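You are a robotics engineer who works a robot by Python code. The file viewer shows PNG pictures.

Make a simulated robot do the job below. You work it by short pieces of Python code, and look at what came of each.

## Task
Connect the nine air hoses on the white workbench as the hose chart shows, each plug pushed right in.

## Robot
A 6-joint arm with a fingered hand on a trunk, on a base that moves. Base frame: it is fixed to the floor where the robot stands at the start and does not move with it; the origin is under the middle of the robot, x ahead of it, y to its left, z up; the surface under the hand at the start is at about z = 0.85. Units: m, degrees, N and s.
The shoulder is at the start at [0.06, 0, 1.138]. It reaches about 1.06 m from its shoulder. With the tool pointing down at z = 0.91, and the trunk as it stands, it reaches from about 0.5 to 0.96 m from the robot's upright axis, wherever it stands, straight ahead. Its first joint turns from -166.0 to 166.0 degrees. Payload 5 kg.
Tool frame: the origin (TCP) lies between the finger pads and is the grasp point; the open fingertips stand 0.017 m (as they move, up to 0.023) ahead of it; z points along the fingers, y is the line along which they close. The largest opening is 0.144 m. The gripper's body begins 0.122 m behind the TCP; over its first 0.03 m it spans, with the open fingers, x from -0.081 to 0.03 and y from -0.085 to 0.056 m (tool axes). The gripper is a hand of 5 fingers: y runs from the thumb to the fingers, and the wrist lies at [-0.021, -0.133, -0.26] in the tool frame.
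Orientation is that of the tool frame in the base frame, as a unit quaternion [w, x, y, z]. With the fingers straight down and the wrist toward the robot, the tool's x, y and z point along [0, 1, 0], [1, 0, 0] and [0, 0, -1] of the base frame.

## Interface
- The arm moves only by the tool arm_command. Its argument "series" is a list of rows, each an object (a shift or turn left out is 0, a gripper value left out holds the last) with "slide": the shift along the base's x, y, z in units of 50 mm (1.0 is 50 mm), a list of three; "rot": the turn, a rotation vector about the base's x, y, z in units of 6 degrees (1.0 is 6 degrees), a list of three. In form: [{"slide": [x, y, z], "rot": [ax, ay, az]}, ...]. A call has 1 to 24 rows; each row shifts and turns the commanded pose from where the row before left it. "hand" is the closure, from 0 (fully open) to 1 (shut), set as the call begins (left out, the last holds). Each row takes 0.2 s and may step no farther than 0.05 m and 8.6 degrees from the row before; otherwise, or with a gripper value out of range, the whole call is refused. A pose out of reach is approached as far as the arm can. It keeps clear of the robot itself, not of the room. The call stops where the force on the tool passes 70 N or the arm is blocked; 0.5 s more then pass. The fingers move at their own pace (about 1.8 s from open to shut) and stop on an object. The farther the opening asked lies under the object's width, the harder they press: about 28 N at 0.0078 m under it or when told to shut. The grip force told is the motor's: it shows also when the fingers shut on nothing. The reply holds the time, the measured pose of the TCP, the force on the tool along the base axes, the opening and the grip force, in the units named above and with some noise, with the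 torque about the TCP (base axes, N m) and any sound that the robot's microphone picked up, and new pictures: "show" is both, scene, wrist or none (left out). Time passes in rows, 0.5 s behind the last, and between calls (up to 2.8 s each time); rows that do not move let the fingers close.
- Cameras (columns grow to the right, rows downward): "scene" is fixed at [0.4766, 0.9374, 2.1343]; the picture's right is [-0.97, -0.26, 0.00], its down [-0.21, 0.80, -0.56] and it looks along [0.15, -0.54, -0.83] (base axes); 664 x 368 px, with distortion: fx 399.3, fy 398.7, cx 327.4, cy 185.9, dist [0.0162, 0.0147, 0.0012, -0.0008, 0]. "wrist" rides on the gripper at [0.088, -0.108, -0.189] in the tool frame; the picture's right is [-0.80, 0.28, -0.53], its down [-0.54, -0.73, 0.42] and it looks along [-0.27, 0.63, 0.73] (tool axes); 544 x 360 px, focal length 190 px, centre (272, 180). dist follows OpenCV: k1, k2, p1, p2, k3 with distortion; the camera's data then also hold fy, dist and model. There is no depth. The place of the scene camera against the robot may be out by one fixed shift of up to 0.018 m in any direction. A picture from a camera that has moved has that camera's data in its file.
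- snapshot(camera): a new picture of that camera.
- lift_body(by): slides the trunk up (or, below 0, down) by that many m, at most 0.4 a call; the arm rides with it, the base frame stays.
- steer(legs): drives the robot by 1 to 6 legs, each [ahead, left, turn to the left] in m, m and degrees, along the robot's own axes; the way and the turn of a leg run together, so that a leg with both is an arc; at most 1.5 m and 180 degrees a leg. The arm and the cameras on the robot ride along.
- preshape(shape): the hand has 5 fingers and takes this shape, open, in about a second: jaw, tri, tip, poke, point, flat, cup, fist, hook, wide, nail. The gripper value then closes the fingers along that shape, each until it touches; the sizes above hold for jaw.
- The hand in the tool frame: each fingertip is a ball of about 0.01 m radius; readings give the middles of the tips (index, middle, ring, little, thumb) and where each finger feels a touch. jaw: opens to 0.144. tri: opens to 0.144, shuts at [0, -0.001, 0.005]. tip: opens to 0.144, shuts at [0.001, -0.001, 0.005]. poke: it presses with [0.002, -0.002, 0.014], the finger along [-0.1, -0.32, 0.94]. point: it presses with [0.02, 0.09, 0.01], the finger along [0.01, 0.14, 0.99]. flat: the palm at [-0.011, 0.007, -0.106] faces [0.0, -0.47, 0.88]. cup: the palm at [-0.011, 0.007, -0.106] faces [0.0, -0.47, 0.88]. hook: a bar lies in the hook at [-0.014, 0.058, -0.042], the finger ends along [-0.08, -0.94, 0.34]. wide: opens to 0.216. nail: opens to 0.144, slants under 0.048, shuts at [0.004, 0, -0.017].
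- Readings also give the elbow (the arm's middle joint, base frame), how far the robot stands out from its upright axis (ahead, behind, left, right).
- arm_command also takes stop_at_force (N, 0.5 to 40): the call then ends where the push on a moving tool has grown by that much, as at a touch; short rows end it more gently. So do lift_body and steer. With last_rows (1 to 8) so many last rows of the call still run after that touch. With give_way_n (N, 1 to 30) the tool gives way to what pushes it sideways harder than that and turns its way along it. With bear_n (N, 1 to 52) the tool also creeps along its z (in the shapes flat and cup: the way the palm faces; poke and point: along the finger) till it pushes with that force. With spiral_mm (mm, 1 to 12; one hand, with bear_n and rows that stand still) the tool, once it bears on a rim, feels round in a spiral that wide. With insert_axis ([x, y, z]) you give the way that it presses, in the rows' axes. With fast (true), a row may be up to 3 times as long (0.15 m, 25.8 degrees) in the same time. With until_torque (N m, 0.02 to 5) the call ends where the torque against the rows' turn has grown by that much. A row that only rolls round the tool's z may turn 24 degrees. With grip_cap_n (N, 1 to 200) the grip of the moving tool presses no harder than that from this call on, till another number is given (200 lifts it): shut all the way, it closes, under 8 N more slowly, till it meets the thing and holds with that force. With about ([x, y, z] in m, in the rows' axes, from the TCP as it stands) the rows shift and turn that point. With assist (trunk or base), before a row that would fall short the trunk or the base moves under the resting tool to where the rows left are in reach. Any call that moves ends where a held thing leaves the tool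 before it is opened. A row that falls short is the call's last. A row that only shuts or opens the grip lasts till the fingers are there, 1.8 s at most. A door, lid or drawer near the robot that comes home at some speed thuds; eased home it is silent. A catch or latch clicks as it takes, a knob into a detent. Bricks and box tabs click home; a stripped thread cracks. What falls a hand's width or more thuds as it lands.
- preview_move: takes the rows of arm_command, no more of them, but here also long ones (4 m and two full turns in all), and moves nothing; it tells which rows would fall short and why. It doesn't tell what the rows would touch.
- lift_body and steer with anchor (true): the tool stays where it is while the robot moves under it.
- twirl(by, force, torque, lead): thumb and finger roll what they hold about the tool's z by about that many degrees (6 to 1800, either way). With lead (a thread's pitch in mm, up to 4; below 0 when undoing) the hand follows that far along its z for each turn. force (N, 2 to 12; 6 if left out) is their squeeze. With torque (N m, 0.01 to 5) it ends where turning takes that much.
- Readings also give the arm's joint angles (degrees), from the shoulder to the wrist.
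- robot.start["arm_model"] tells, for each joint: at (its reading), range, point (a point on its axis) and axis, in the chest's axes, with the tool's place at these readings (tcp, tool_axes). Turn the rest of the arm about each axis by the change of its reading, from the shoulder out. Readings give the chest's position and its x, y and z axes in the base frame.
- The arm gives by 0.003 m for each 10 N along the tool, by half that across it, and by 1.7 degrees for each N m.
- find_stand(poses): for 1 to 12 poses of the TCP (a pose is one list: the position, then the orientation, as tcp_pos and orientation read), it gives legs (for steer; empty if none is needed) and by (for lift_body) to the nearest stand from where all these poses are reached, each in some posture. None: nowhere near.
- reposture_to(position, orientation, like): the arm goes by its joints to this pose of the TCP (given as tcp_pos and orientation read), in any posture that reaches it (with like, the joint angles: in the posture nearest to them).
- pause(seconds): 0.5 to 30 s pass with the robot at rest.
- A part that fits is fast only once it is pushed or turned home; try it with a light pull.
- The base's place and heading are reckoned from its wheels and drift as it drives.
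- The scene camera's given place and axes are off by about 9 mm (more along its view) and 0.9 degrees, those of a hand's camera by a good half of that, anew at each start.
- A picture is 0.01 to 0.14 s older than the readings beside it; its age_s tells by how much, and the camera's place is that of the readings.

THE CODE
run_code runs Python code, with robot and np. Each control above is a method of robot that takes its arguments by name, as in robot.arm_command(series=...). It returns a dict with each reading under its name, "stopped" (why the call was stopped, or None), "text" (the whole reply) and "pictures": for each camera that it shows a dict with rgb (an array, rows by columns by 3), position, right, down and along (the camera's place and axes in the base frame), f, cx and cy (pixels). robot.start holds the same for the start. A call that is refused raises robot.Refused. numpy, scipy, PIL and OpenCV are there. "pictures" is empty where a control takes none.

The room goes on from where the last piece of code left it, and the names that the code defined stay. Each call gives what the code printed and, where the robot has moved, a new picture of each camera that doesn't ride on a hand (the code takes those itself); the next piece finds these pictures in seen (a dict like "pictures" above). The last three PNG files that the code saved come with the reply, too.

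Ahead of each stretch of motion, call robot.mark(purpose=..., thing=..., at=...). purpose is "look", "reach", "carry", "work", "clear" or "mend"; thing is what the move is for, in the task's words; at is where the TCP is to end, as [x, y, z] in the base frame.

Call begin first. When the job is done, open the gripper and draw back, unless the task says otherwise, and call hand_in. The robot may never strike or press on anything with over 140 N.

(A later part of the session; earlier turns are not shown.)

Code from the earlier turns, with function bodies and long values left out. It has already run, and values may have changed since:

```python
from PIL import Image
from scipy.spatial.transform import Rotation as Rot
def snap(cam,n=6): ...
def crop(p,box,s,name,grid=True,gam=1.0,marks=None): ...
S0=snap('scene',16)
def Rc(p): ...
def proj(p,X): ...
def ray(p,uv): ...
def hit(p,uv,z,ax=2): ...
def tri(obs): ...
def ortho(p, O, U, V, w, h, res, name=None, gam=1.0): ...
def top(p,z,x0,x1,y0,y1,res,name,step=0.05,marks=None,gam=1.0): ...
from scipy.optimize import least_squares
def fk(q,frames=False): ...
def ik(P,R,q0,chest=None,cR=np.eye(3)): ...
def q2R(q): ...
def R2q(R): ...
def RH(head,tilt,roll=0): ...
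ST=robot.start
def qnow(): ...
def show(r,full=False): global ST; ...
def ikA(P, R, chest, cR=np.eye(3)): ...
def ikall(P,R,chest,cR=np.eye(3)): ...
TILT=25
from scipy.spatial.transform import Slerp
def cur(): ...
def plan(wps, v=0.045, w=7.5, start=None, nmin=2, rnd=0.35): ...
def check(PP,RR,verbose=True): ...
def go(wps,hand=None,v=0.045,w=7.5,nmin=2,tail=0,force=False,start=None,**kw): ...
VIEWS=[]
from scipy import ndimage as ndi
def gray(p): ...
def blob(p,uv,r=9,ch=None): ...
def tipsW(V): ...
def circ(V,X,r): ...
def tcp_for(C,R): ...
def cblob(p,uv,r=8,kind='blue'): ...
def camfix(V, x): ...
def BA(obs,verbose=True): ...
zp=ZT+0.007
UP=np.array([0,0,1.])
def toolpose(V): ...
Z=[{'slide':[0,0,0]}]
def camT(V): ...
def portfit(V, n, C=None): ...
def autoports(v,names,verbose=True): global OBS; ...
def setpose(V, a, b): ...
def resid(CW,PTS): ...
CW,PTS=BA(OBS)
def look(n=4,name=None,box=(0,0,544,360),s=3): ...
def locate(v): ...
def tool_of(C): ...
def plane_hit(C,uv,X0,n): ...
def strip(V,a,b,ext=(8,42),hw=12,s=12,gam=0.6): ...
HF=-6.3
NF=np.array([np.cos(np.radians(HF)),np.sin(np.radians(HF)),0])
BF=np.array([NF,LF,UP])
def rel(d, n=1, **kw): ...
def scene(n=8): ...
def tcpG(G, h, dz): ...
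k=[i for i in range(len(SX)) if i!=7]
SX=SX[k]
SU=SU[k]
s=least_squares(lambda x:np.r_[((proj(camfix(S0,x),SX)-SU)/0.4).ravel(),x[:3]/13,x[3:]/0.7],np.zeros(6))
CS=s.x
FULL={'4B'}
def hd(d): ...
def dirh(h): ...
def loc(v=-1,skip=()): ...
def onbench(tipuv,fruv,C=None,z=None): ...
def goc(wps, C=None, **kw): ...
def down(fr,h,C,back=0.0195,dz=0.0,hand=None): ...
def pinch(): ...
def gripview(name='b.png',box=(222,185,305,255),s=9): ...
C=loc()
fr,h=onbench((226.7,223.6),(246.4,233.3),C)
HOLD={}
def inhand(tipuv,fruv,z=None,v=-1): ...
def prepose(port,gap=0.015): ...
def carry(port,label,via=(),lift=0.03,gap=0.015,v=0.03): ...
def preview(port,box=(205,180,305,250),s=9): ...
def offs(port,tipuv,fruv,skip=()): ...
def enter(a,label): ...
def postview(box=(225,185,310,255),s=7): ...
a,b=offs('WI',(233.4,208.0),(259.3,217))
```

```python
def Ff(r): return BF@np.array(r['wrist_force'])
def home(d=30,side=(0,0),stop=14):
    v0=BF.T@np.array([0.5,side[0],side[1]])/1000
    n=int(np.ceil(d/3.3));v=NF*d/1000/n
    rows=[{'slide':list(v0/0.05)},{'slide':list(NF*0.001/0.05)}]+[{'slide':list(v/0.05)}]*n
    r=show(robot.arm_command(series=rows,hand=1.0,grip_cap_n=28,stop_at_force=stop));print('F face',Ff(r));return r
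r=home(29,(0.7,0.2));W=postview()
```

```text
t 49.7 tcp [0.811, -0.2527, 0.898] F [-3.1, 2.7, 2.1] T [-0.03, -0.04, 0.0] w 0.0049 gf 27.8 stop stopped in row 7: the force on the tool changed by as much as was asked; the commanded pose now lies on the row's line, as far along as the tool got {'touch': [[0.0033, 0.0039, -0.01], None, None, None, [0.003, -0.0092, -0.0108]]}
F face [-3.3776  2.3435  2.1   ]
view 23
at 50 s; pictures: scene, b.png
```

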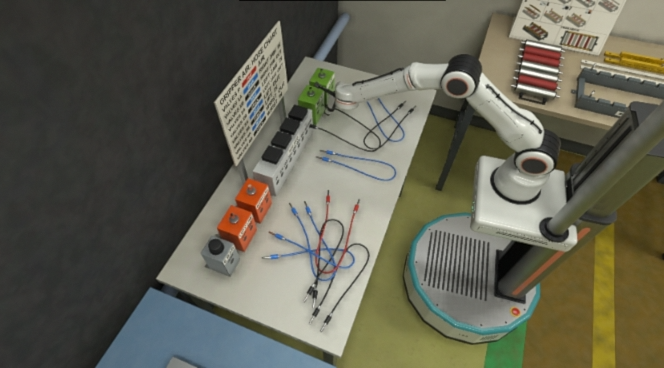

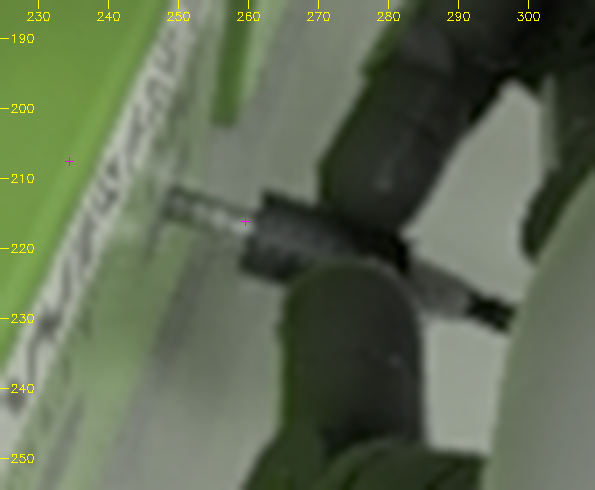

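```python
r=home(22,(1.0,1.0),stop=17);W=postview()
```

```text
t 51.4 tcp [0.8151, -0.2529, 0.899] F [-5.8, 1.7, 2.9] T [-0.03, -0.04, -0.06] w 0.0045 gf 27.8 stop stopped in row 6: the force on the tool changed by as much as was asked; the commanded pose now lies on the row's line, as far along as the tool got {'touch': [[0.0031, 0.0055, -0.0102], None, None, None, [-0.0002, -0.0088, -0.012]]}
F face [-5.9515  1.0533  2.9   ]
view 24
at 51 s; pictures: scene, b.png
```

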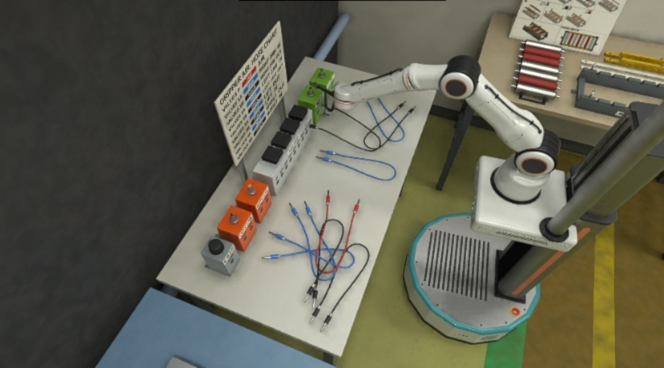

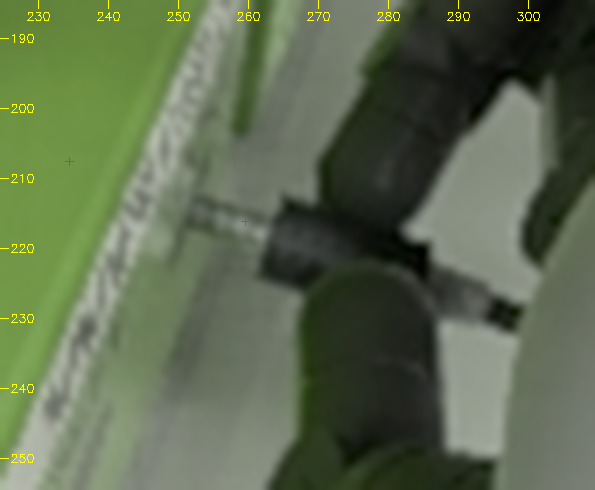

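```python
def relm(d,n=1,still=3,**kw):
    v=BF.T@np.array(d,float)/1000
    r=show(robot.arm_command(series=[{'slide':[float(x) for x in v/n/0.05]}]*n+Z*still,**kw));print('F face',BF@np.array(r.get('mean force',r['wrist_force'])),'T face',BF@np.array(r['torque']),r['fingertips'][0],r['fingertips'][4]);return r
r=relm([-2,0.4,2.0],1);W=postview()
```

```text
t 52.2 tcp [0.814, -0.2524, 0.8994] F [2.0, 1.0, -1.4] T [0.01, 0.04, -0.03] w 0.0038 gf 27.3 stop None {'mean force': [1.05, 0.42, -0.57], 'touch': [[0.0031, 0.0048, -0.009], None, None, None, [0.0005, -0.0086, -0.0123]]}
F face [ 0.9976  0.5327 -0.57  ] T face [ 0.0056  0.0409 -0.03  ] [0.0049, 0.0103, -0.0151] [-0.0018, -0.0156, -0.0185]
view 25
at 52 s; pictures: scene, b.png
```

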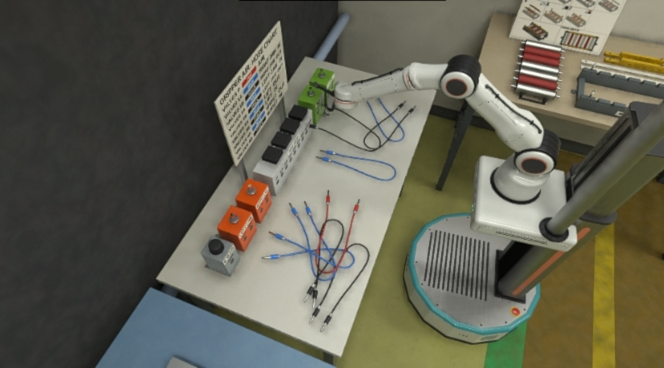

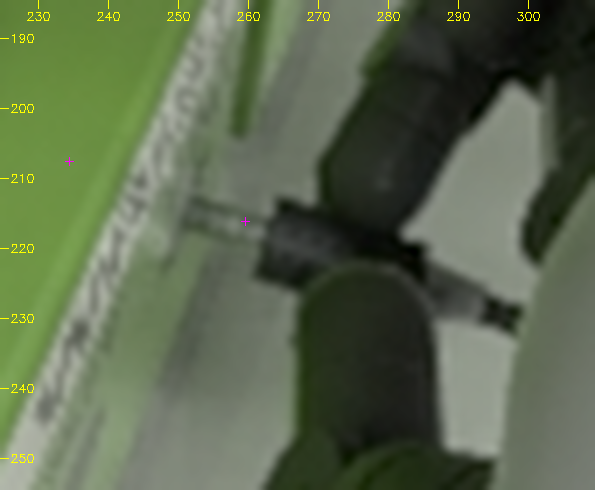

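```python
r=relm([6,0,0.5],3,still=2)
W=postview()
```

```text
t 53.3 tcp [0.8154, -0.2532, 0.8997] F [-10.9, 4.9, 0.8] T [-0.04, -0.07, -0.08] w 0.0037 gf 27.7 stop None {'mean force': [-11.35, 4.32, 1.23], 'touch': [[0.003, 0.0054, -0.0087], None, None, None, [-0.0001, -0.0105, -0.0116]]}
F face [-11.7555   3.0484   1.23  ] T face [-0.0321 -0.074  -0.08  ] [0.0049, 0.0103, -0.0151] [-0.0018, -0.0156, -0.0185]
view 26
at 53 s; pictures: scene, b.png
```

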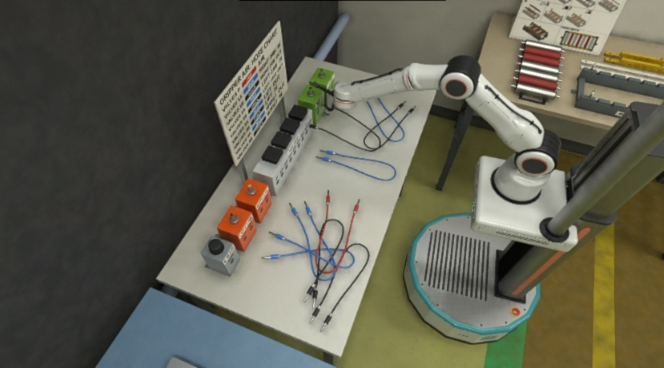

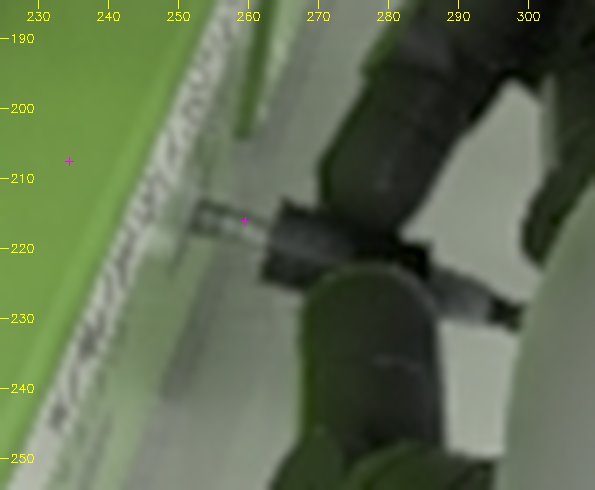

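```python
def wr(r=None,gap=0.012):
    r=r or ST
    F=BF@np.array(r.get('mean force',r['wrist_force']));T=BF@np.array(r['torque'])
    P,R=cur();rr=np.array([0,0,0.]);Pp=PTS[PORT]+0.008*NF;rr=BF@(Pp-P)
    M=T-np.cross(rr,F);print('F',np.round(F,1),'M at hole',np.round(M,2),'r',np.round(rr*1000,1));return F,M
PORT='WI';wr()
r=relm([3,2.0,1.0],2,still=2);wr()
W=postview()
```

```text
F [-11.8   3.    1.2] M at hole [-0.01  0.08 -0.24] r [31.9  5.  10. ]
t 54.2 tcp [0.8194, -0.2529, 0.9008] F [-12.4, 2.4, 0.3] T [0.01, -0.08, -0.07] w 0.0037 gf 27.8 stop None {'mean force': [-12.73, 2.37, -0.05], 'touch': [[0.0026, 0.0052, -0.0105], None, None, None, [-0.0007, -0.0089, -0.0123]]}
F face [-12.9132   0.9588  -0.05  ] T face [ 0.0187 -0.0784 -0.07  ] [0.0049, 0.0103, -0.0151] [-0.0018, -0.0156, -0.0185]
F [-12.9   1.   -0. ] M at hole [ 0.03  0.03 -0.15] r [28.   4.2  8.9]
view 27
at 54 s; pictures: scene, b.png
```

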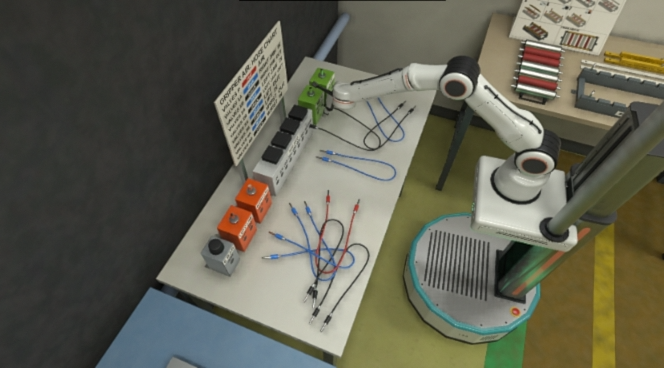

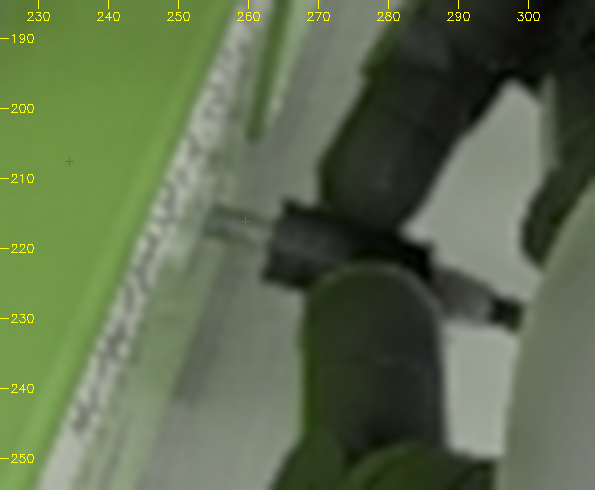

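```python
r=relm([7,2.0,0.3],3,still=2);wr()
W=postview()
```

```text
t 55.3 tcp [0.8275, -0.2533, 0.9] F [-8.6, -1.9, -1.3] T [-0.02, -0.01, -0.06] w 0.0037 gf 28.0 stop None {'mean force': [-8.86, -2.09, -1.86], 'touch': [[0.0031, 0.0053, -0.0101], None, None, None, [-0.0004, -0.0081, -0.0123]]}
F face [-8.5771 -3.0496 -1.86  ] T face [-0.0188 -0.0121 -0.06  ] [0.0049, 0.0103, -0.0151] [-0.0023, -0.0166, -0.0176]
F [-8.6 -3.  -1.9] M at hole [-0.04  0.03 -0.03] r [19.9  3.7  9.7]
view 28
at 55 s; pictures: scene, b.png
```

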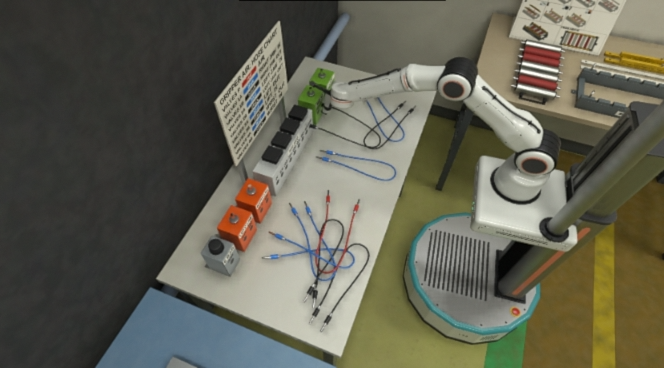

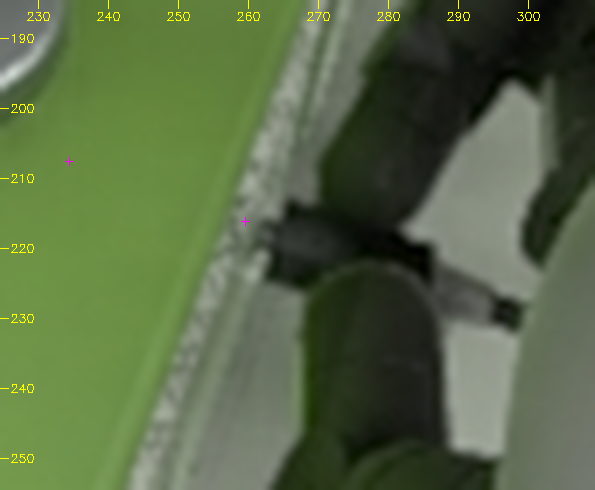

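```python
r=rel([7,0,-0.3],3,stop_at_force=10);wr()
W=postview()
```

```text
t 56.1 tcp [0.8292, -0.252, 0.9007] F [-16.4, -1.8, 1.4] T [0.04, -0.14, -0.12] w 0.0037 gf 28.5 stop None {'touch': [[0.0028, 0.0055, -0.0094], None, None, None, [-0.0008, -0.0078, -0.012]], 'heard': 'snap'}
F [-16.1  -3.6   1.4] M at hole [ 0.02  0.04 -0.09] r [18.3  2.3  9. ]
view 29
at 56 s; pictures: scene, b.png
```

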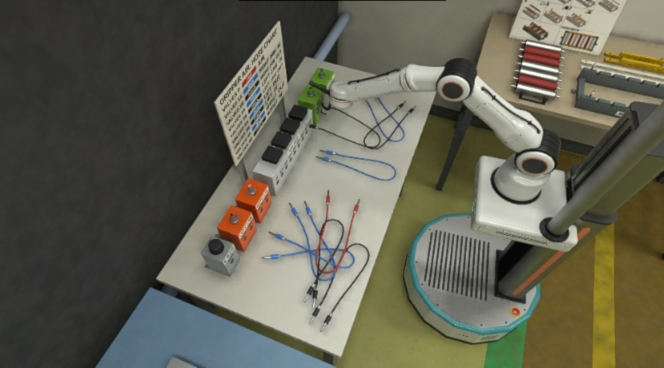

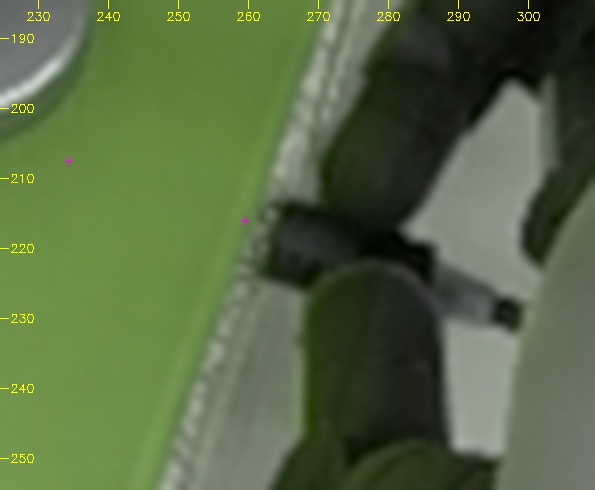

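```python
def tug():
    F=Ff(ST);d=(-F[0]+5.5)/2.45
    r=rel([-d,np.clip(F[1]/2.5,-1.5,1.5),0],2);F=Ff(r);print('pull',np.round(F,1));return F
AXT=np.array([0.0009,-0.002,-0.012])
def tcpG(G,h,dz=0.0,roll=0,yoff=0.0,z=None):
    R=RH(h,TILT,roll);return np.array([G[0],G[1],(z or zp)+dz])-R@(AXT+[0,yoff,0]),R
def leave(Ph,Rh,hand=0.86,top=0.95,via=(),v=0.04):
    P,R=cur();up=R@np.array([0.4226,0,-0.906])
    Pm=P+0.034*up-0.012*NF
    wps=[(P+0.001*up,R),(P+0.012*up-0.003*NF,R),(Pm,R)]
    sl=Slerp([0,1],Rot.from_matrix([R,Rh]))
    if via: wps+=list(via)
    else:
        for f in (0.3,0.75):
            Q=Pm+(Ph-Pm)*f;Q[2]=max(top,Ph[2]);wps.append((Q,sl(f).as_matrix()))
    wps.append((Ph,Rh))
    rows,PP,RR=plan(wps,v,7.5)
    if not check(PP,RR): raise Exception('ik')
    rows=Z+rows
    while rows:
        a,rows=rows[:24],rows[24:];r=show(robot.arm_command(series=a,hand=hand))
        if r['stopped']: break
    return r
F=tug()
if F[0]>3:
    FULL.add('WI')
    Ph,Rh=tcpG(PTS['h1b']-0.006*dirh(-2),-2,0.045,9)
    robot.mark(purpose='reach',thing='blue hose for 4A and WRIST OUT, first plug',at=[float(x) for x in Ph-[0,0,0.045]])
    leave(Ph,Rh)
    W=look();crop(W,(120,140,340,310),5,'b.png',gam=0.7);print(ST['fingertips'])
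```

```text
t 56.8 tcp [0.828, -0.2521, 0.9009] F [-0.7, -2.6, -2.7] T [0.02, 0.02, -0.1] w 0.0035 gf 27.7 stop None {'touch': [[0.0033, 0.0054, -0.009], None, None, None, [-0.0012, -0.0075, -0.0114]]}
pull [-0.4 -2.7 -2.7]
at 57 s; pictures: scene
```

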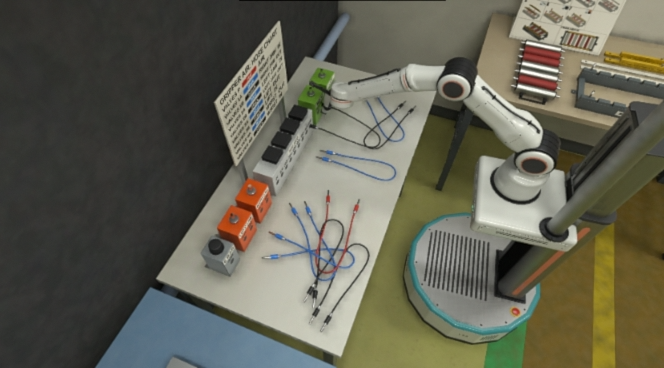

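```python
def tug():
    F=Ff(ST);d=(-F[0]+5.0)/1.9
    r=rel([-d,np.clip(F[1]/2.5,-1.5,1.5)-0.12*(-F[0]),-0.05*(-F[0])],2 if d>4 else 1);F=Ff(r);print('pull',np.round(F,1));return F
F=tug()
if F[0]>2.5:
    FULL.add('WI')
    Ph,Rh=tcpG(PTS['h1b']-0.006*dirh(-2),-2,0.045,9)
    robot.mark(purpose='reach',thing='blue hose for 4A and WRIST OUT, first plug',at=[float(x) for x in Ph-[0,0,0.045]])
    leave(Ph,Rh)
    W=look();crop(W,(120,140,340,310),5,'b.png',gam=0.7);print(ST['fingertips'])
```

```text
t 57.1 tcp [0.8288, -0.2527, 0.9015] F [4.9, -1.3, -1.8] T [-0.01, 0.06, -0.03] w 0.0029 gf 27.7 stop None {'touch': [[0.0033, 0.0046, -0.0081], None, None, None, [0.0001, -0.0084, -0.0122]]}
pull [ 5.  -0.8 -1.8]
ik ok True rows 9 end [ -5.  37.  98. -66.  47. 136.] maxstep 4.8
t 61.2 tcp [0.7426, -0.0482, 0.8922] F [-0.3, 0.4, -0.5] T [-0.01, 0.0, 0.02] w 0.0199 gf 0.1 stop None {}
view 30
[[0.0043, 0.0216, -0.0151], [-0.0116, -0.0057, -0.0679], [-0.0353, -0.01, -0.0781], [-0.0504, -0.0121, -0.0875], [0.0038, -0.0205, -0.0182]]
at 61 s; pictures: scene, b.png
```

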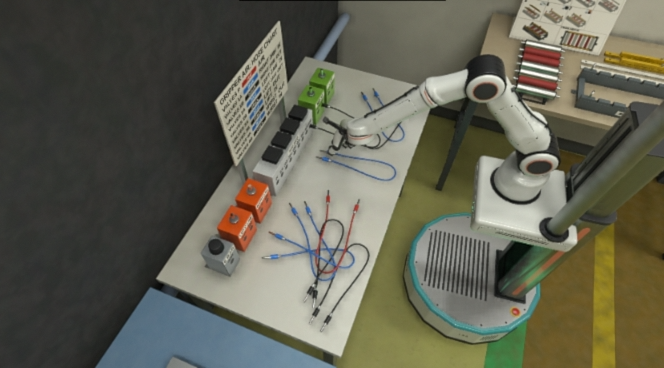

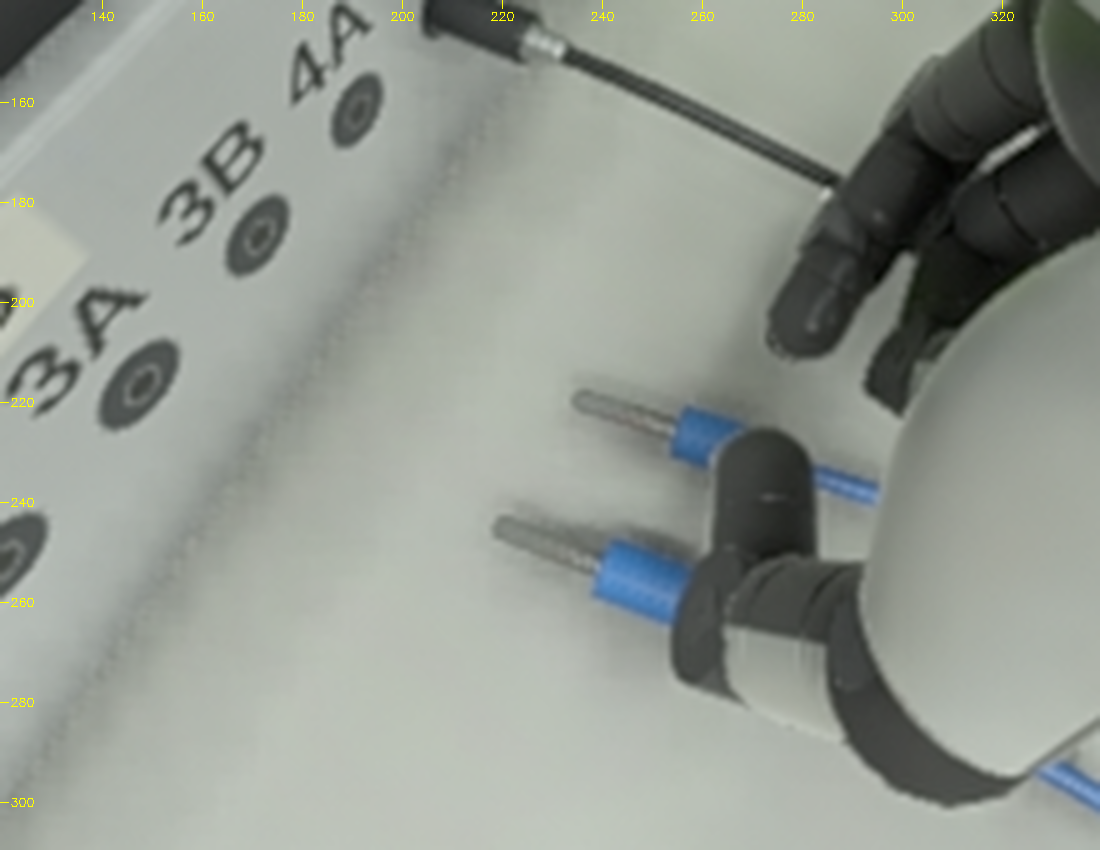

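```python
def down(fr,h,C,back=0.0195,roll=0,yoff=0.002,hand=None,z=None):
    G=fr-back*dirh(h);P,R=tcpG(G,h,0.013,roll,yoff,z);P0,R0=tool_of(C)
    wps=[(P,R)]
    if np.linalg.norm((P-P0)[:2])>0.008 or Rot.from_matrix(R@R0.T).magnitude()>0.12: wps=[(P+[0,0,0.012],R),(P,R)]
    r=goc(wps,C,v=0.025,hand=hand)
    if r['stopped']: return r
    print('aim',P,'is',r['tcp_pos'])
    return rel([0,0,-13],3,stop_at_force=3)
def pinch(cap=28):
    r=show(robot.arm_command(series=Z*3,hand=1.0,grip_cap_n=cap));print(r['fingertips'][0],r['fingertips'][4]);return r
C=loc();fr,h=onbench((233.6,218.8),(255.0,226.0),C)
down(fr,h,C,roll=9,yoff=0.0025);W=gripview(box=(222,185,315,275),s=7)
```

```text
loc [-0.04  0.84 -0.14  0.07  0.01  0.02] n 4 rms 0.49
tip [ 0.7928 -0.0472  0.859 ] front [ 0.7625 -0.0466  0.859 ] len 30.2 heading -1.0
ik ok True rows 3 end [ -5.  40.  98. -68.  44. 140.] maxstep 1.9
t 62.3 tcp [0.7492, -0.0449, 0.8622] F [0.6, -0.2, 0.2] T [-0.04, 0.01, -0.03] w 0.0199 gf 0.1 stop None {}
aim [ 0.7473 -0.0441  0.861 ] is [0.7492, -0.0449, 0.8622]
t 63.4 tcp [0.7472, -0.0446, 0.8487] F [-0.2, -1.0, 1.0] T [0.0, 0.01, 0.03] w 0.0203 gf 0.1 stop None {'touch': [None, None, None, None, [-0.0005, -0.0344, -0.0096]]}
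view 31
at 63 s; pictures: scene, b.png
```

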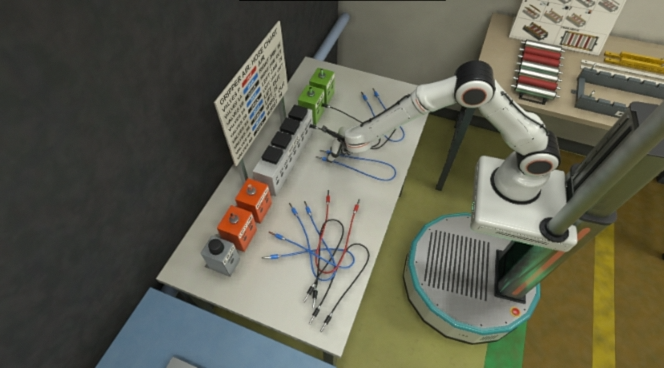

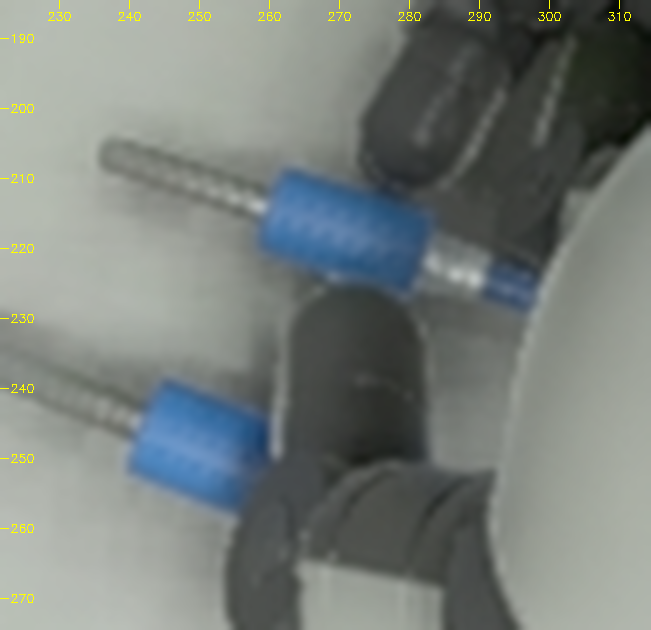

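```python
pinch();W=gripview()
```

```text
t 64.9 tcp [0.7472, -0.0445, 0.8486] F [-0.1, 0.4, 1.6] T [-0.01, -0.01, -0.02] w 0.0034 gf 28.0 stop None {'mean force': [-0.35, 0.11, 0.81], 'touch': [[0.0005, 0.0049, -0.0066], None, None, None, [0.0016, -0.0086, -0.0076]]}
[0.0052, 0.0116, -0.0146] [0.0023, -0.0158, -0.0171]
view 32
at 65 s; pictures: scene, b.png
```

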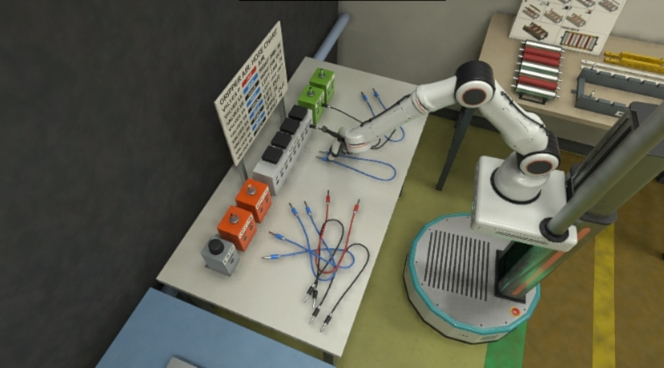

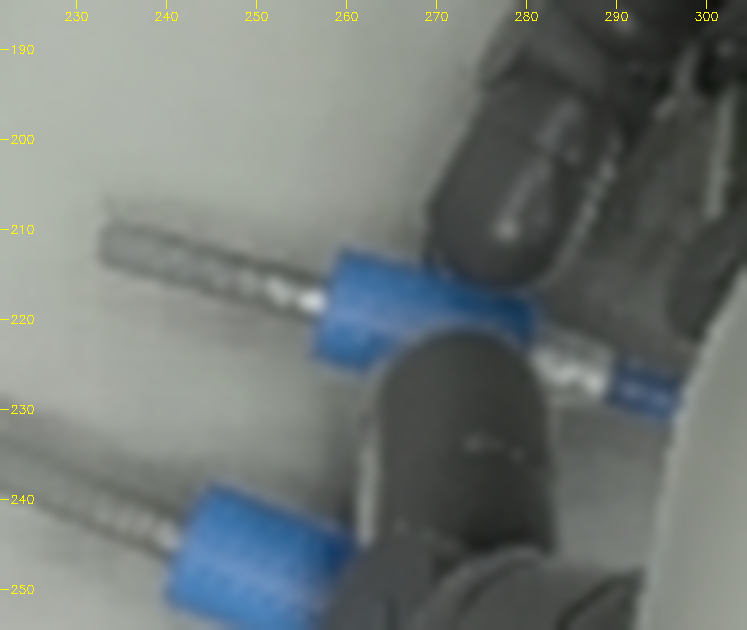

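```python
def rollof(R): return float(np.degrees(np.arcsin(-R[2,1])))
def prepose(port,gap=0.015,roll=0):
    dr=roll-rollof(HOLD['R'])
    Rg=Rot.from_euler('ZXZ',[HF,dr,-HOLD['h']],degrees=True).as_matrix()@HOLD['R']
    return PTS[port]-gap*NF-Rg@HOLD['tip'],Rg
def carry(port,label,roll=0,via=None,topz=None,gap=0.015,v=0.035,w=7.5,backoff=0.02,dry=False):
    global PORT
    PORT=port
    Pg,Rg=prepose(port,gap,roll);P,R=tool_of(HOLD['C']);sl=Slerp([0,1],Rot.from_matrix([R,Rg]))
    Pa=Pg-backoff*NF
    wps=[(P+[0,0,0.008],R),(P+[0,0,0.028],R)]
    if via is not None:
        for Q,f in via: wps.append((np.array(Q),sl(f).as_matrix() if np.isscalar(f) else f))
    elif topz:
        for f,g in((0.15,0.2),(0.8,0.85)):
            Q=P+(Pa-P)*f;Q[2]=topz;wps.append((Q,sl(g).as_matrix()))
    wps+=[(Pa+[0,0,0.012 if (topz or via) else 0.002],Rg),(Pg,Rg)]
    if dry:
        rows,PP,RR=plan(wps,v,w,start=(P,R));return check(PP,RR)
    robot.mark(purpose='carry',thing=label,at=[float(x) for x in Pg+(gap+0.03)*NF])
    r=goc(wps,HOLD['C'],v=v,w=w)
    print(r['fingertips'][0],r['fingertips'][4])
    return preview(port)
print(rollof(cur()[1]))
inhand((232.2,211.3),(257.8,218.6))
W=carry('WO','blue hose plug to WRIST OUT',roll=-15,topz=0.935)
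```

```text
9.00086436650904
loc [ 0.03  0.4  -0.39  0.04 -0.   -0.02] n 5 rms 0.36
tipT [ 0.0458 -0.0072  0.0108] frT [ 0.0187 -0.0052 -0.0019] len 30.0 head 2.5
ik ok True rows 9 end [  0.  50.  83. -92.  69. 135.] maxstep 6.5
t 67.3 tcp [0.7835, -0.2059, 0.9042] F [-0.2, -0.1, -0.2] T [-0.03, -0.03, 0.02] w 0.0022 gf 27.6 stop None {'touch': [[0.0003, 0.0054, -0.0072], None, None, None, [-0.001, -0.0081, -0.0074]]}
[0.0045, 0.0121, -0.0144] [0.0023, -0.0158, -0.0171]
view 33
at 67 s; pictures: scene, b.png
```

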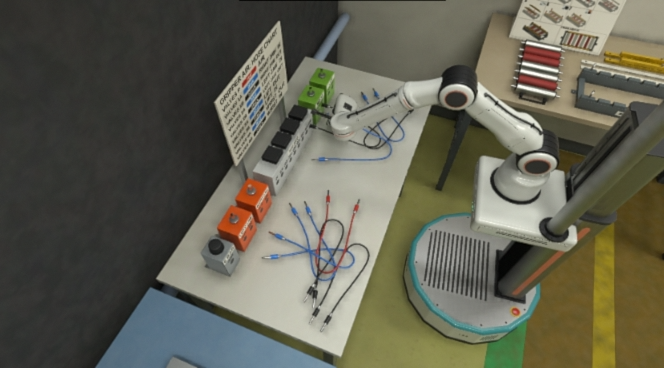

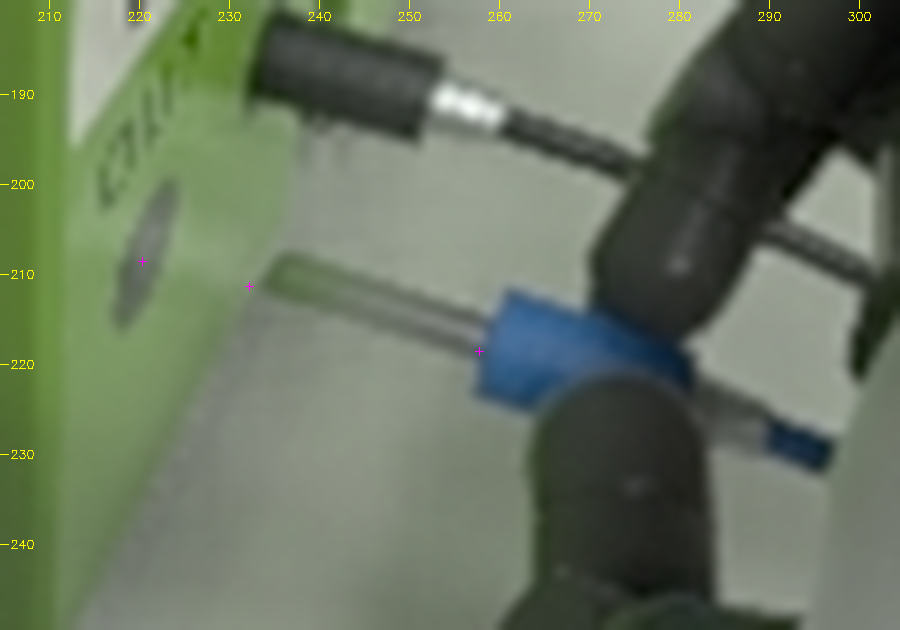

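```python
def prof(V,a,b,hw=1.0):
    a=np.array(a,float);b=np.array(b,float);u=(b-a)/np.linalg.norm(b-a);w=np.array([-u[1],u[0]])
    t=np.arange(-6,66,0.1);k=np.linspace(-hw,hw,7);T,K=np.meshgrid(t,k)
    return t,np.stack([ndi.map_coordinates(V['rgb'][...,c],[a[1]+T*u[1]+K*w[1],a[0]+T*u[0]+K*w[0]],order=3).mean(0) for c in range(3)],1)
def edges(V,a,b,kind='blue'):
    t,p=prof(V,a,b);g=p.mean(1);d=np.gradient(ndi.gaussian_filter1d(g,3))
    def pk(d,lo,hi):
        m=(t>lo)&(t<hi);i=np.argmax(np.where(m,d,-1e9));return t[i]
    e0=pk(-d,-3,3)
    # body front and rear from the shoulders beside the stem
    A=np.array(a,float);B=np.array(b,float);u=(B-A)/np.linalg.norm(B-A);w=np.array([-u[1],u[0]]);out=[]
    for off in(-4.3,0,4.3):
        t,p=prof(V,A+off*w,B+off*w,0.5);c={'blue':p[:,2]-p[:,0],'red':p[:,0]-p[:,1],'black':-p.mean(1)}[kind];d=np.gradient(ndi.gaussian_filter1d(c,3))
        out.append((pk(d,23,30),pk(-d,46,53),pk(d,55,62)))
    print('tip %.1f'%e0,'front',np.round([o[0] for o in out],1),'rear',np.round([o[1] for o in out],1),'ferrule end %.1f'%out[1][2])
edges(VIEWS[32],(232.2,211.3),(257.8,218.6));edges(VIEWS[33],(233.8,209.3),(259,218.2));edges(VIEWS[31],(235.6,206.1),(260.6,214.4))
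Image.fromarray(np.vstack([strip(VIEWS[32],(232.2,211.3),(257.8,218.6)),strip(VIEWS[33],(233.8,209.3),(259,218.2))])).save('a.png')
```

```text
tip 0.2 front [26.4 26.4 26.5] rear [49.8 53.  52.7] ferrule end 59.2
tip 0.5 front [26.2 26.1 26.5] rear [48.9 50.3 53. ] ferrule end 59.0
tip -0.0 front [25.7 25.6 25.6] rear [48.7 48.6 48.7] ferrule end 58.3
Traceback (most recent call last):
  File "code51", line 18, in <module>
    Image.fromarray(np.vstack([strip(VIEWS[32],(232.2,211.3),(257.8,218.6)),strip(VIEWS[33],(233.8,209.3),(259,218.2))])).save('a.png')
                    ~~~~~~~~~^^^^^^^^^^^^^^^^^^^^^^^^^^^^^^^^^^^^^^^^^^^^^^^^^^^^^^^^^^^^^^^^^^^^^^^^^^^^^^^^^^^^^^^^^^^
ValueError: all the input array dimensions except for the concatenation axis must match exactly, but along dimension 1, the array at index 0 has size 920 and the array at index 1 has size 921
at 67 s; pictures: none, as the robot has not moved
```

```python
def line_up(tipuv,fruv,skip=(),sink=0.0,pitch=0.0):
    C=loc(skip=skip);P,R=tool_of(C);n=R@HOLD['n'];X0=P+R@HOLD['fr']-sink*n
    tip=plane_hit(C,tipuv,X0+n*0.03*np.sin(np.radians(pitch)),n);fr=plane_hit(C,fruv,X0,n);u=(tip-fr)/np.linalg.norm(tip-fr)
    tip=fr+u*0.030
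    ax=np.cross(u,NF);dR=Rot.from_rotvec(ax/np.linalg.norm(ax)*np.arcsin(np.linalg.norm(ax)))
    print('tip-port',np.round(BF@(tip-PTS[PORT])*1000,1),'turn',np.round(BF@dR.as_rotvec(degrees=True),1))
    Rn=dR.as_matrix()@R;Pn=PTS[PORT]-0.004*NF-dR.apply(tip-P)
    HOLD['uv']=np.array([tipuv,fruv]);HOLD['tip2']=R.T@(tip-P)
    return Pn,Rn,C
def enter(L,label):
    Pn,Rn,C=L
    robot.mark(purpose='work',thing=label,at=[float(x) for x in Pn+0.034*NF])
    goc([(Pn,Rn)],C)
    r=rel([13,0,0],4,stop_at_force=4);wr();return r
L=line_up((233.8,209.3),(259.0,218.2))
r=enter(L,'blue hose plug into WRIST OUT');W=postview()
```

```text
loc [-0.16  0.36 -0.1   0.03  0.01  0.  ] n 1 rms 0.29
tip-port [-15.5  -1.    3.1] turn [0.  1.4 3. ]
ik ok True rows 2 end [  1.  51.  81. -92.  66. 133.] maxstep 1.4
t 68.1 tcp [0.7957, -0.2087, 0.9007] F [-0.3, 0.0, 0.1] T [-0.01, -0.05, 0.0] w 0.0022 gf 28.3 stop None {'touch': [[-0.0004, 0.0052, -0.0067], None, None, None, [0.0002, -0.0077, -0.007]]}
t 69.2 tcp [0.8084, -0.2098, 0.8997] F [-1.3, 2.0, 1.7] T [-0.01, -0.04, 0.03] w 0.0019 gf 28.1 stop None {'touch': [[-0.0003, 0.0054, -0.0086], None, None, None, [0.0006, -0.0074, -0.0072]]}
F [-1.5  1.8  1.7] M at hole [ 0.    0.05 -0.06] r [43.7  6.3 10. ]
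view 34
at 69 s; pictures: scene, b.png
```

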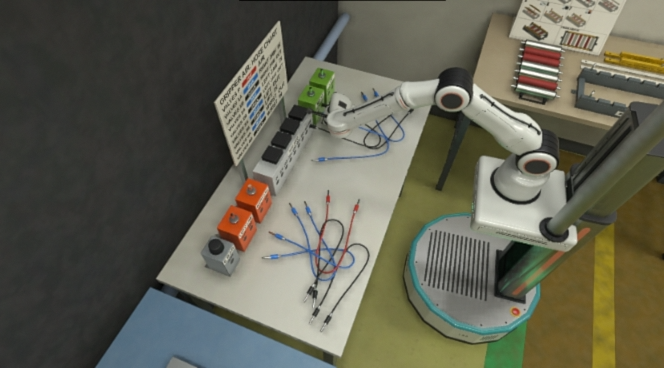

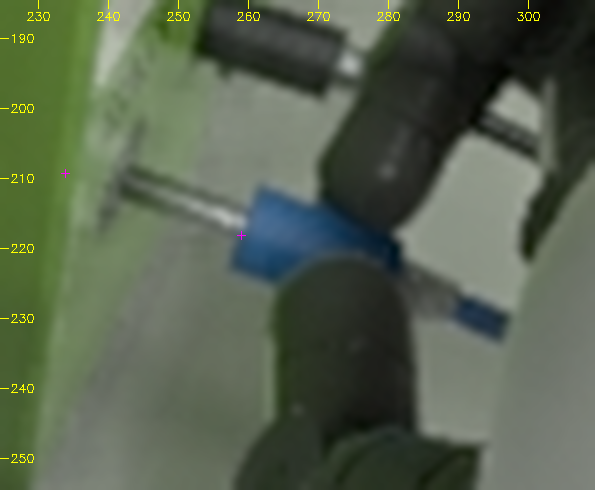

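```python
def home(ff=1.5,maxn=7,first=None):
    snapd=False
    for i in range(maxn):
        F,M=wr()
        dl=np.clip(-M[2]/0.06,-2.2,2.2);du=np.clip(M[1]/0.06,-2.2,2.2)
        step=float(np.clip((21+F[0])/2.0,2.5,9))
        if i==0 and first is not None: dl,du=first;step=6
        elif -F[0]<5 and i>=1: dl+=ff;ff=0
        P0=cur()[0]
        r=rel([step,dl,du],3 if step>5 else 2)
        adv=NF@(cur()[0]-P0)*1000;print('   step %.1f %.1f %.1f adv %.1f'%(step,dl,du,adv))
        if r['stopped']: print('STOP');break
        if 'snap' in str(r.get('heard')): snapd=True;break
        if Ff(r)[0]<-17.5 and adv<2: print('JAM');break
    F,M=wr()
    if snapd and F[0]>-11:
        rel([(14+F[0])/1.9,0,0],1);wr()
    return snapd
ok=home(first=(1.5,2.0));W=postview()
```

```text
F [-1.5  1.8  1.7] M at hole [ 0.    0.05 -0.06] r [43.7  6.3 10. ]
t 70.2 tcp [0.8136, -0.2092, 0.9012] F [-5.1, 0.6, -0.2] T [0.03, -0.02, 0.01] w 0.0019 gf 28.3 stop None {'touch': [[0.0012, 0.0052, -0.009], None, None, None, [0.0008, -0.0079, -0.008]]}
   step 6.0 1.5 2.0 adv 5.1
F [-5.1  0.  -0.2] M at hole [ 0.03  0.02 -0.02] r [38.6  5.2  8.5]
t 71.3 tcp [0.8178, -0.2101, 0.9022] F [-8.7, 1.8, 0.2] T [-0.03, -0.07, 0.04] w 0.0019 gf 27.7 stop None {'touch': [[0.0005, 0.0053, -0.01], None, None, None, [-0.0003, -0.0075, -0.0078]]}
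   step 7.9 0.3 0.3 adv 4.3
F [-8.8  0.8  0.2] M at hole [-0.02  0.   -0.04] r [34.3  5.6  7.5]
t 72.3 tcp [0.8244, -0.2109, 0.9029] F [-8.7, 1.3, 1.2] T [-0.02, -0.11, -0.08] w 0.0022 gf 27.6 stop None {'touch': [[0.0042, 0.0043, -0.0095], None, None, None, [-0.001, -0.0082, -0.0094]]}
   step 6.1 0.6 0.0 adv 6.6
F [-8.8  0.3  1.2] M at hole [-0.01 -0.02 -0.14] r [27.7  5.7  6.8]
t 73.3 tcp [0.8318, -0.2115, 0.903] F [-11.0, -2.1, 2.4] T [0.05, -0.14, -0.11] w 0.0022 gf 27.8 stop None {'touch': [[0.0057, 0.0061, -0.008], None, None, None, [-0.0018, -0.0079, -0.0082]], 'heard': 'snap'}
   step 6.1 2.2 -0.3 adv 7.4
F [-10.7  -3.3   2.4] M at hole [ 0.03 -0.01 -0.1 ] r [20.2  5.5  6.7]
t 73.7 tcp [0.8319, -0.2116, 0.9029] F [-17.2, -0.8, 4.7] T [0.05, -0.18, -0.09] w 0.0023 gf 28.2 stop None {'touch': [[0.0047, 0.0059, -0.0082], None, None, None, [-0.0008, -0.0077, -0.0078]]}
F [-17.   -2.7   4.7] M at hole [ 0.03  0.04 -0.13] r [20.1  5.5  6.8]
view 35
at 74 s; pictures: scene, b.png
```

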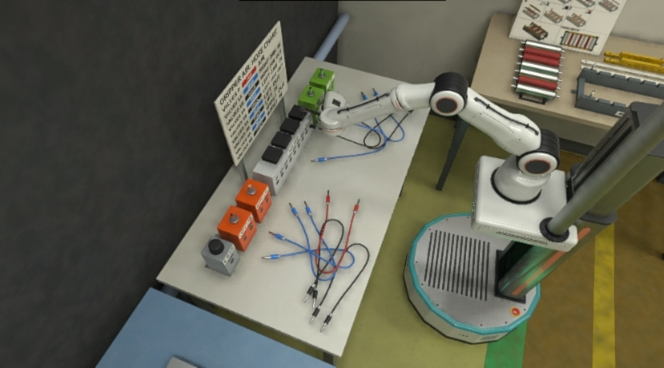

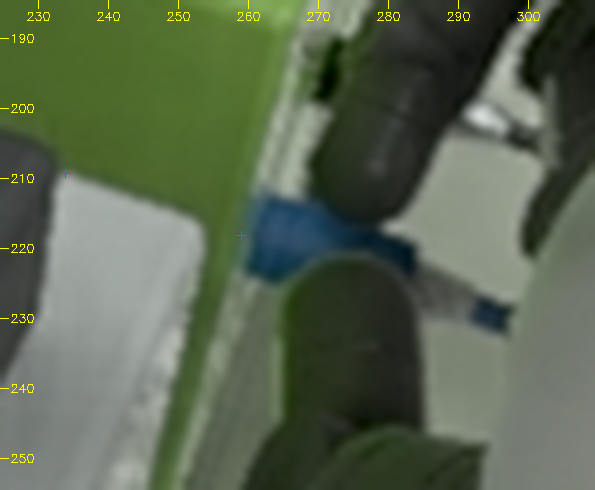

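```python
F=tug()
S=scene();top(S,zp,0.42,0.92,-0.52,0.12,0.0007,'a.png')
c=cblob(S,(320,159.5),6,'blue');print(c,hit(S,c,zp))
```

```text
t 74.5 tcp [0.8283, -0.2115, 0.9027] F [6.1, -1.4, 1.5] T [0.0, 0.06, -0.06] w 0.0018 gf 28.2 stop None {'touch': [[0.0083, 0.005, -0.0069], None, None, None, [0.002, -0.0094, -0.0087]]}
pull [ 6.2 -0.7  1.5]
[320.8526 159.1465] [ 0.7723 -0.0024  0.859 ]
at 75 s; pictures: scene, a.png
```

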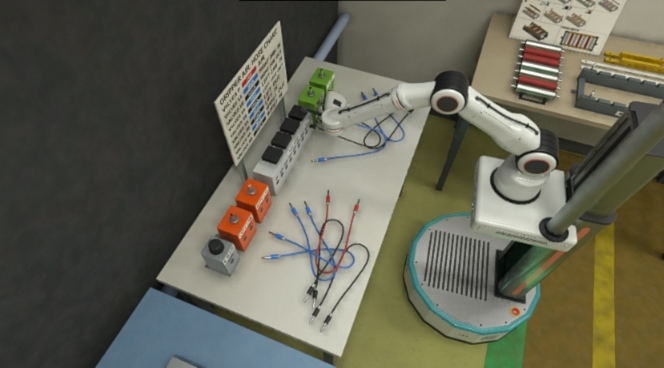

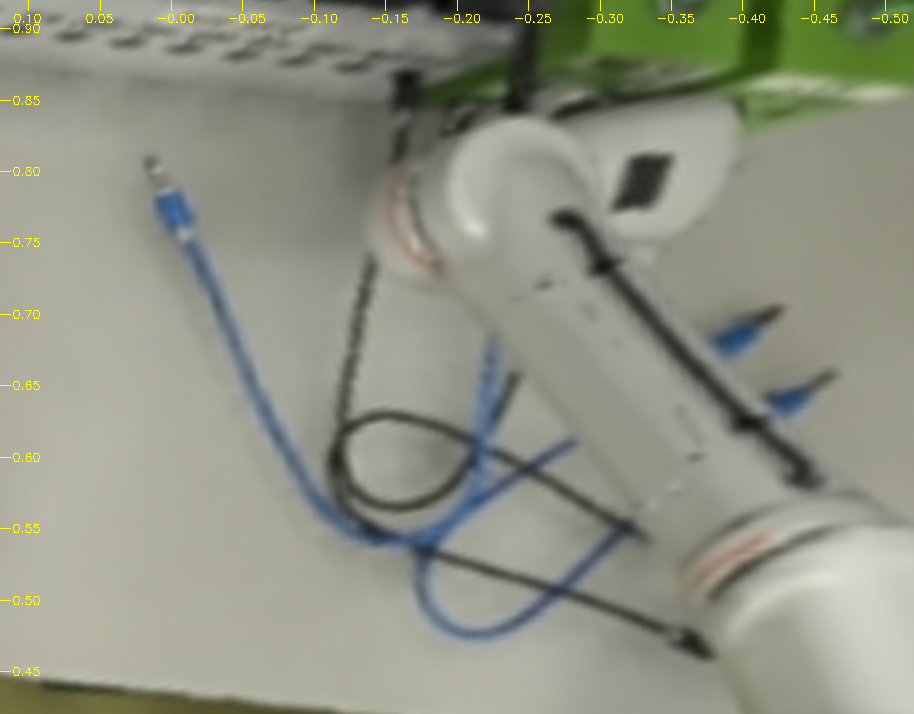

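```python
FULL.add('WO')
def hover(cen,h,label,roll=0,dz=0.04,**kw):
    Ph,Rh=tcpG(np.array([cen[0],cen[1],0])-0.006*dirh(h),h,dz,roll)
    robot.mark(purpose='reach',thing=label,at=[float(x) for x in Ph-[0,0,dz]])
    leave(Ph,Rh,**kw)
    W=look();crop(W,(195,180,325,280),7,'b.png',gam=0.7);return W
W=hover([0.772,-0.002],25,'blue hose for 4A, second plug')
```

```text
ik ok True rows 8 end [ -6.  36. 103. -88.  33. 141.] maxstep 7.3
t 78.4 tcp [0.7673, -0.0029, 0.8864] F [-1.0, -0.5, -0.3] T [-0.01, -0.03, -0.01] w 0.0205 gf 0.0 stop None {}
view 36
at 78 s; pictures: scene, b.png
```

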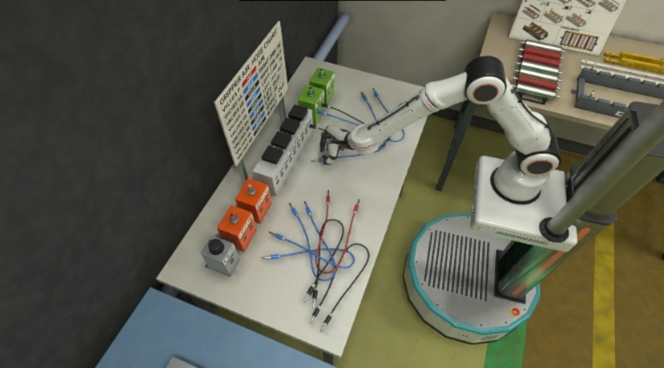

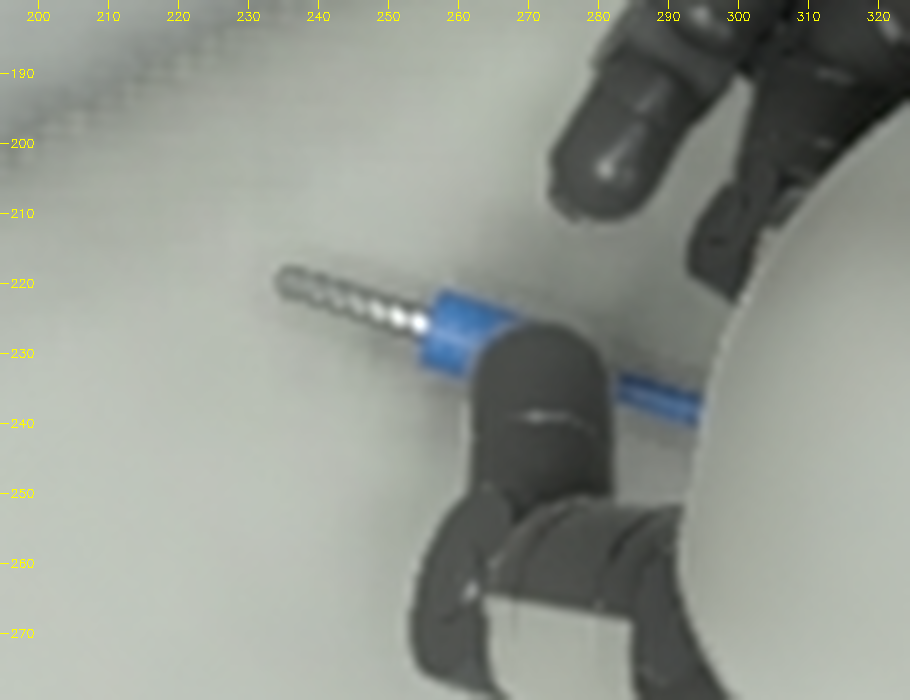

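```python
C=loc();fr,h=onbench((233.8,219.4),(255.9,226.4),C)
down(fr,h,C,roll=0,yoff=0.0,hand=0.825);pinch();W=gripview()
```

```text
loc [-0.66  0.69 -0.09  0.05  0.05  0.02] n 3 rms 0.60
tip [0.8106 0.0178 0.859 ] front [0.7839 0.004  0.859 ] len 30.0 heading 27.3
ik ok True rows 2 end [ -6.  39. 103. -95.  30. 148.] maxstep 3.7
t 79.4 tcp [0.7701, -0.0055, 0.8607] F [-0.8, 0.6, 0.1] T [0.02, -0.03, 0.0] w 0.023 gf 0.0 stop None {}
aim [ 0.7713 -0.0047  0.8607] is [0.7701, -0.0055, 0.8607]
t 80.5 tcp [0.7707, -0.005, 0.8484] F [0.1, -0.1, 0.4] T [0.0, 0.03, 0.01] w 0.023 gf 0.1 stop None {}
t 82.4 tcp [0.7707, -0.0049, 0.8482] F [0.0, 0.7, -0.3] T [0.03, -0.02, 0.04] w 0.0064 gf 13.0 stop None {'mean force': [0.11, 0.0, -0.05], 'touch': [[0.0016, 0.0056, -0.0092], None, None, None, [0.0012, -0.0079, -0.0082]]}
[0.0056, 0.0121, -0.0168] [0.0033, -0.0155, -0.0174]
view 37
at 82 s; pictures: scene, b.png
```

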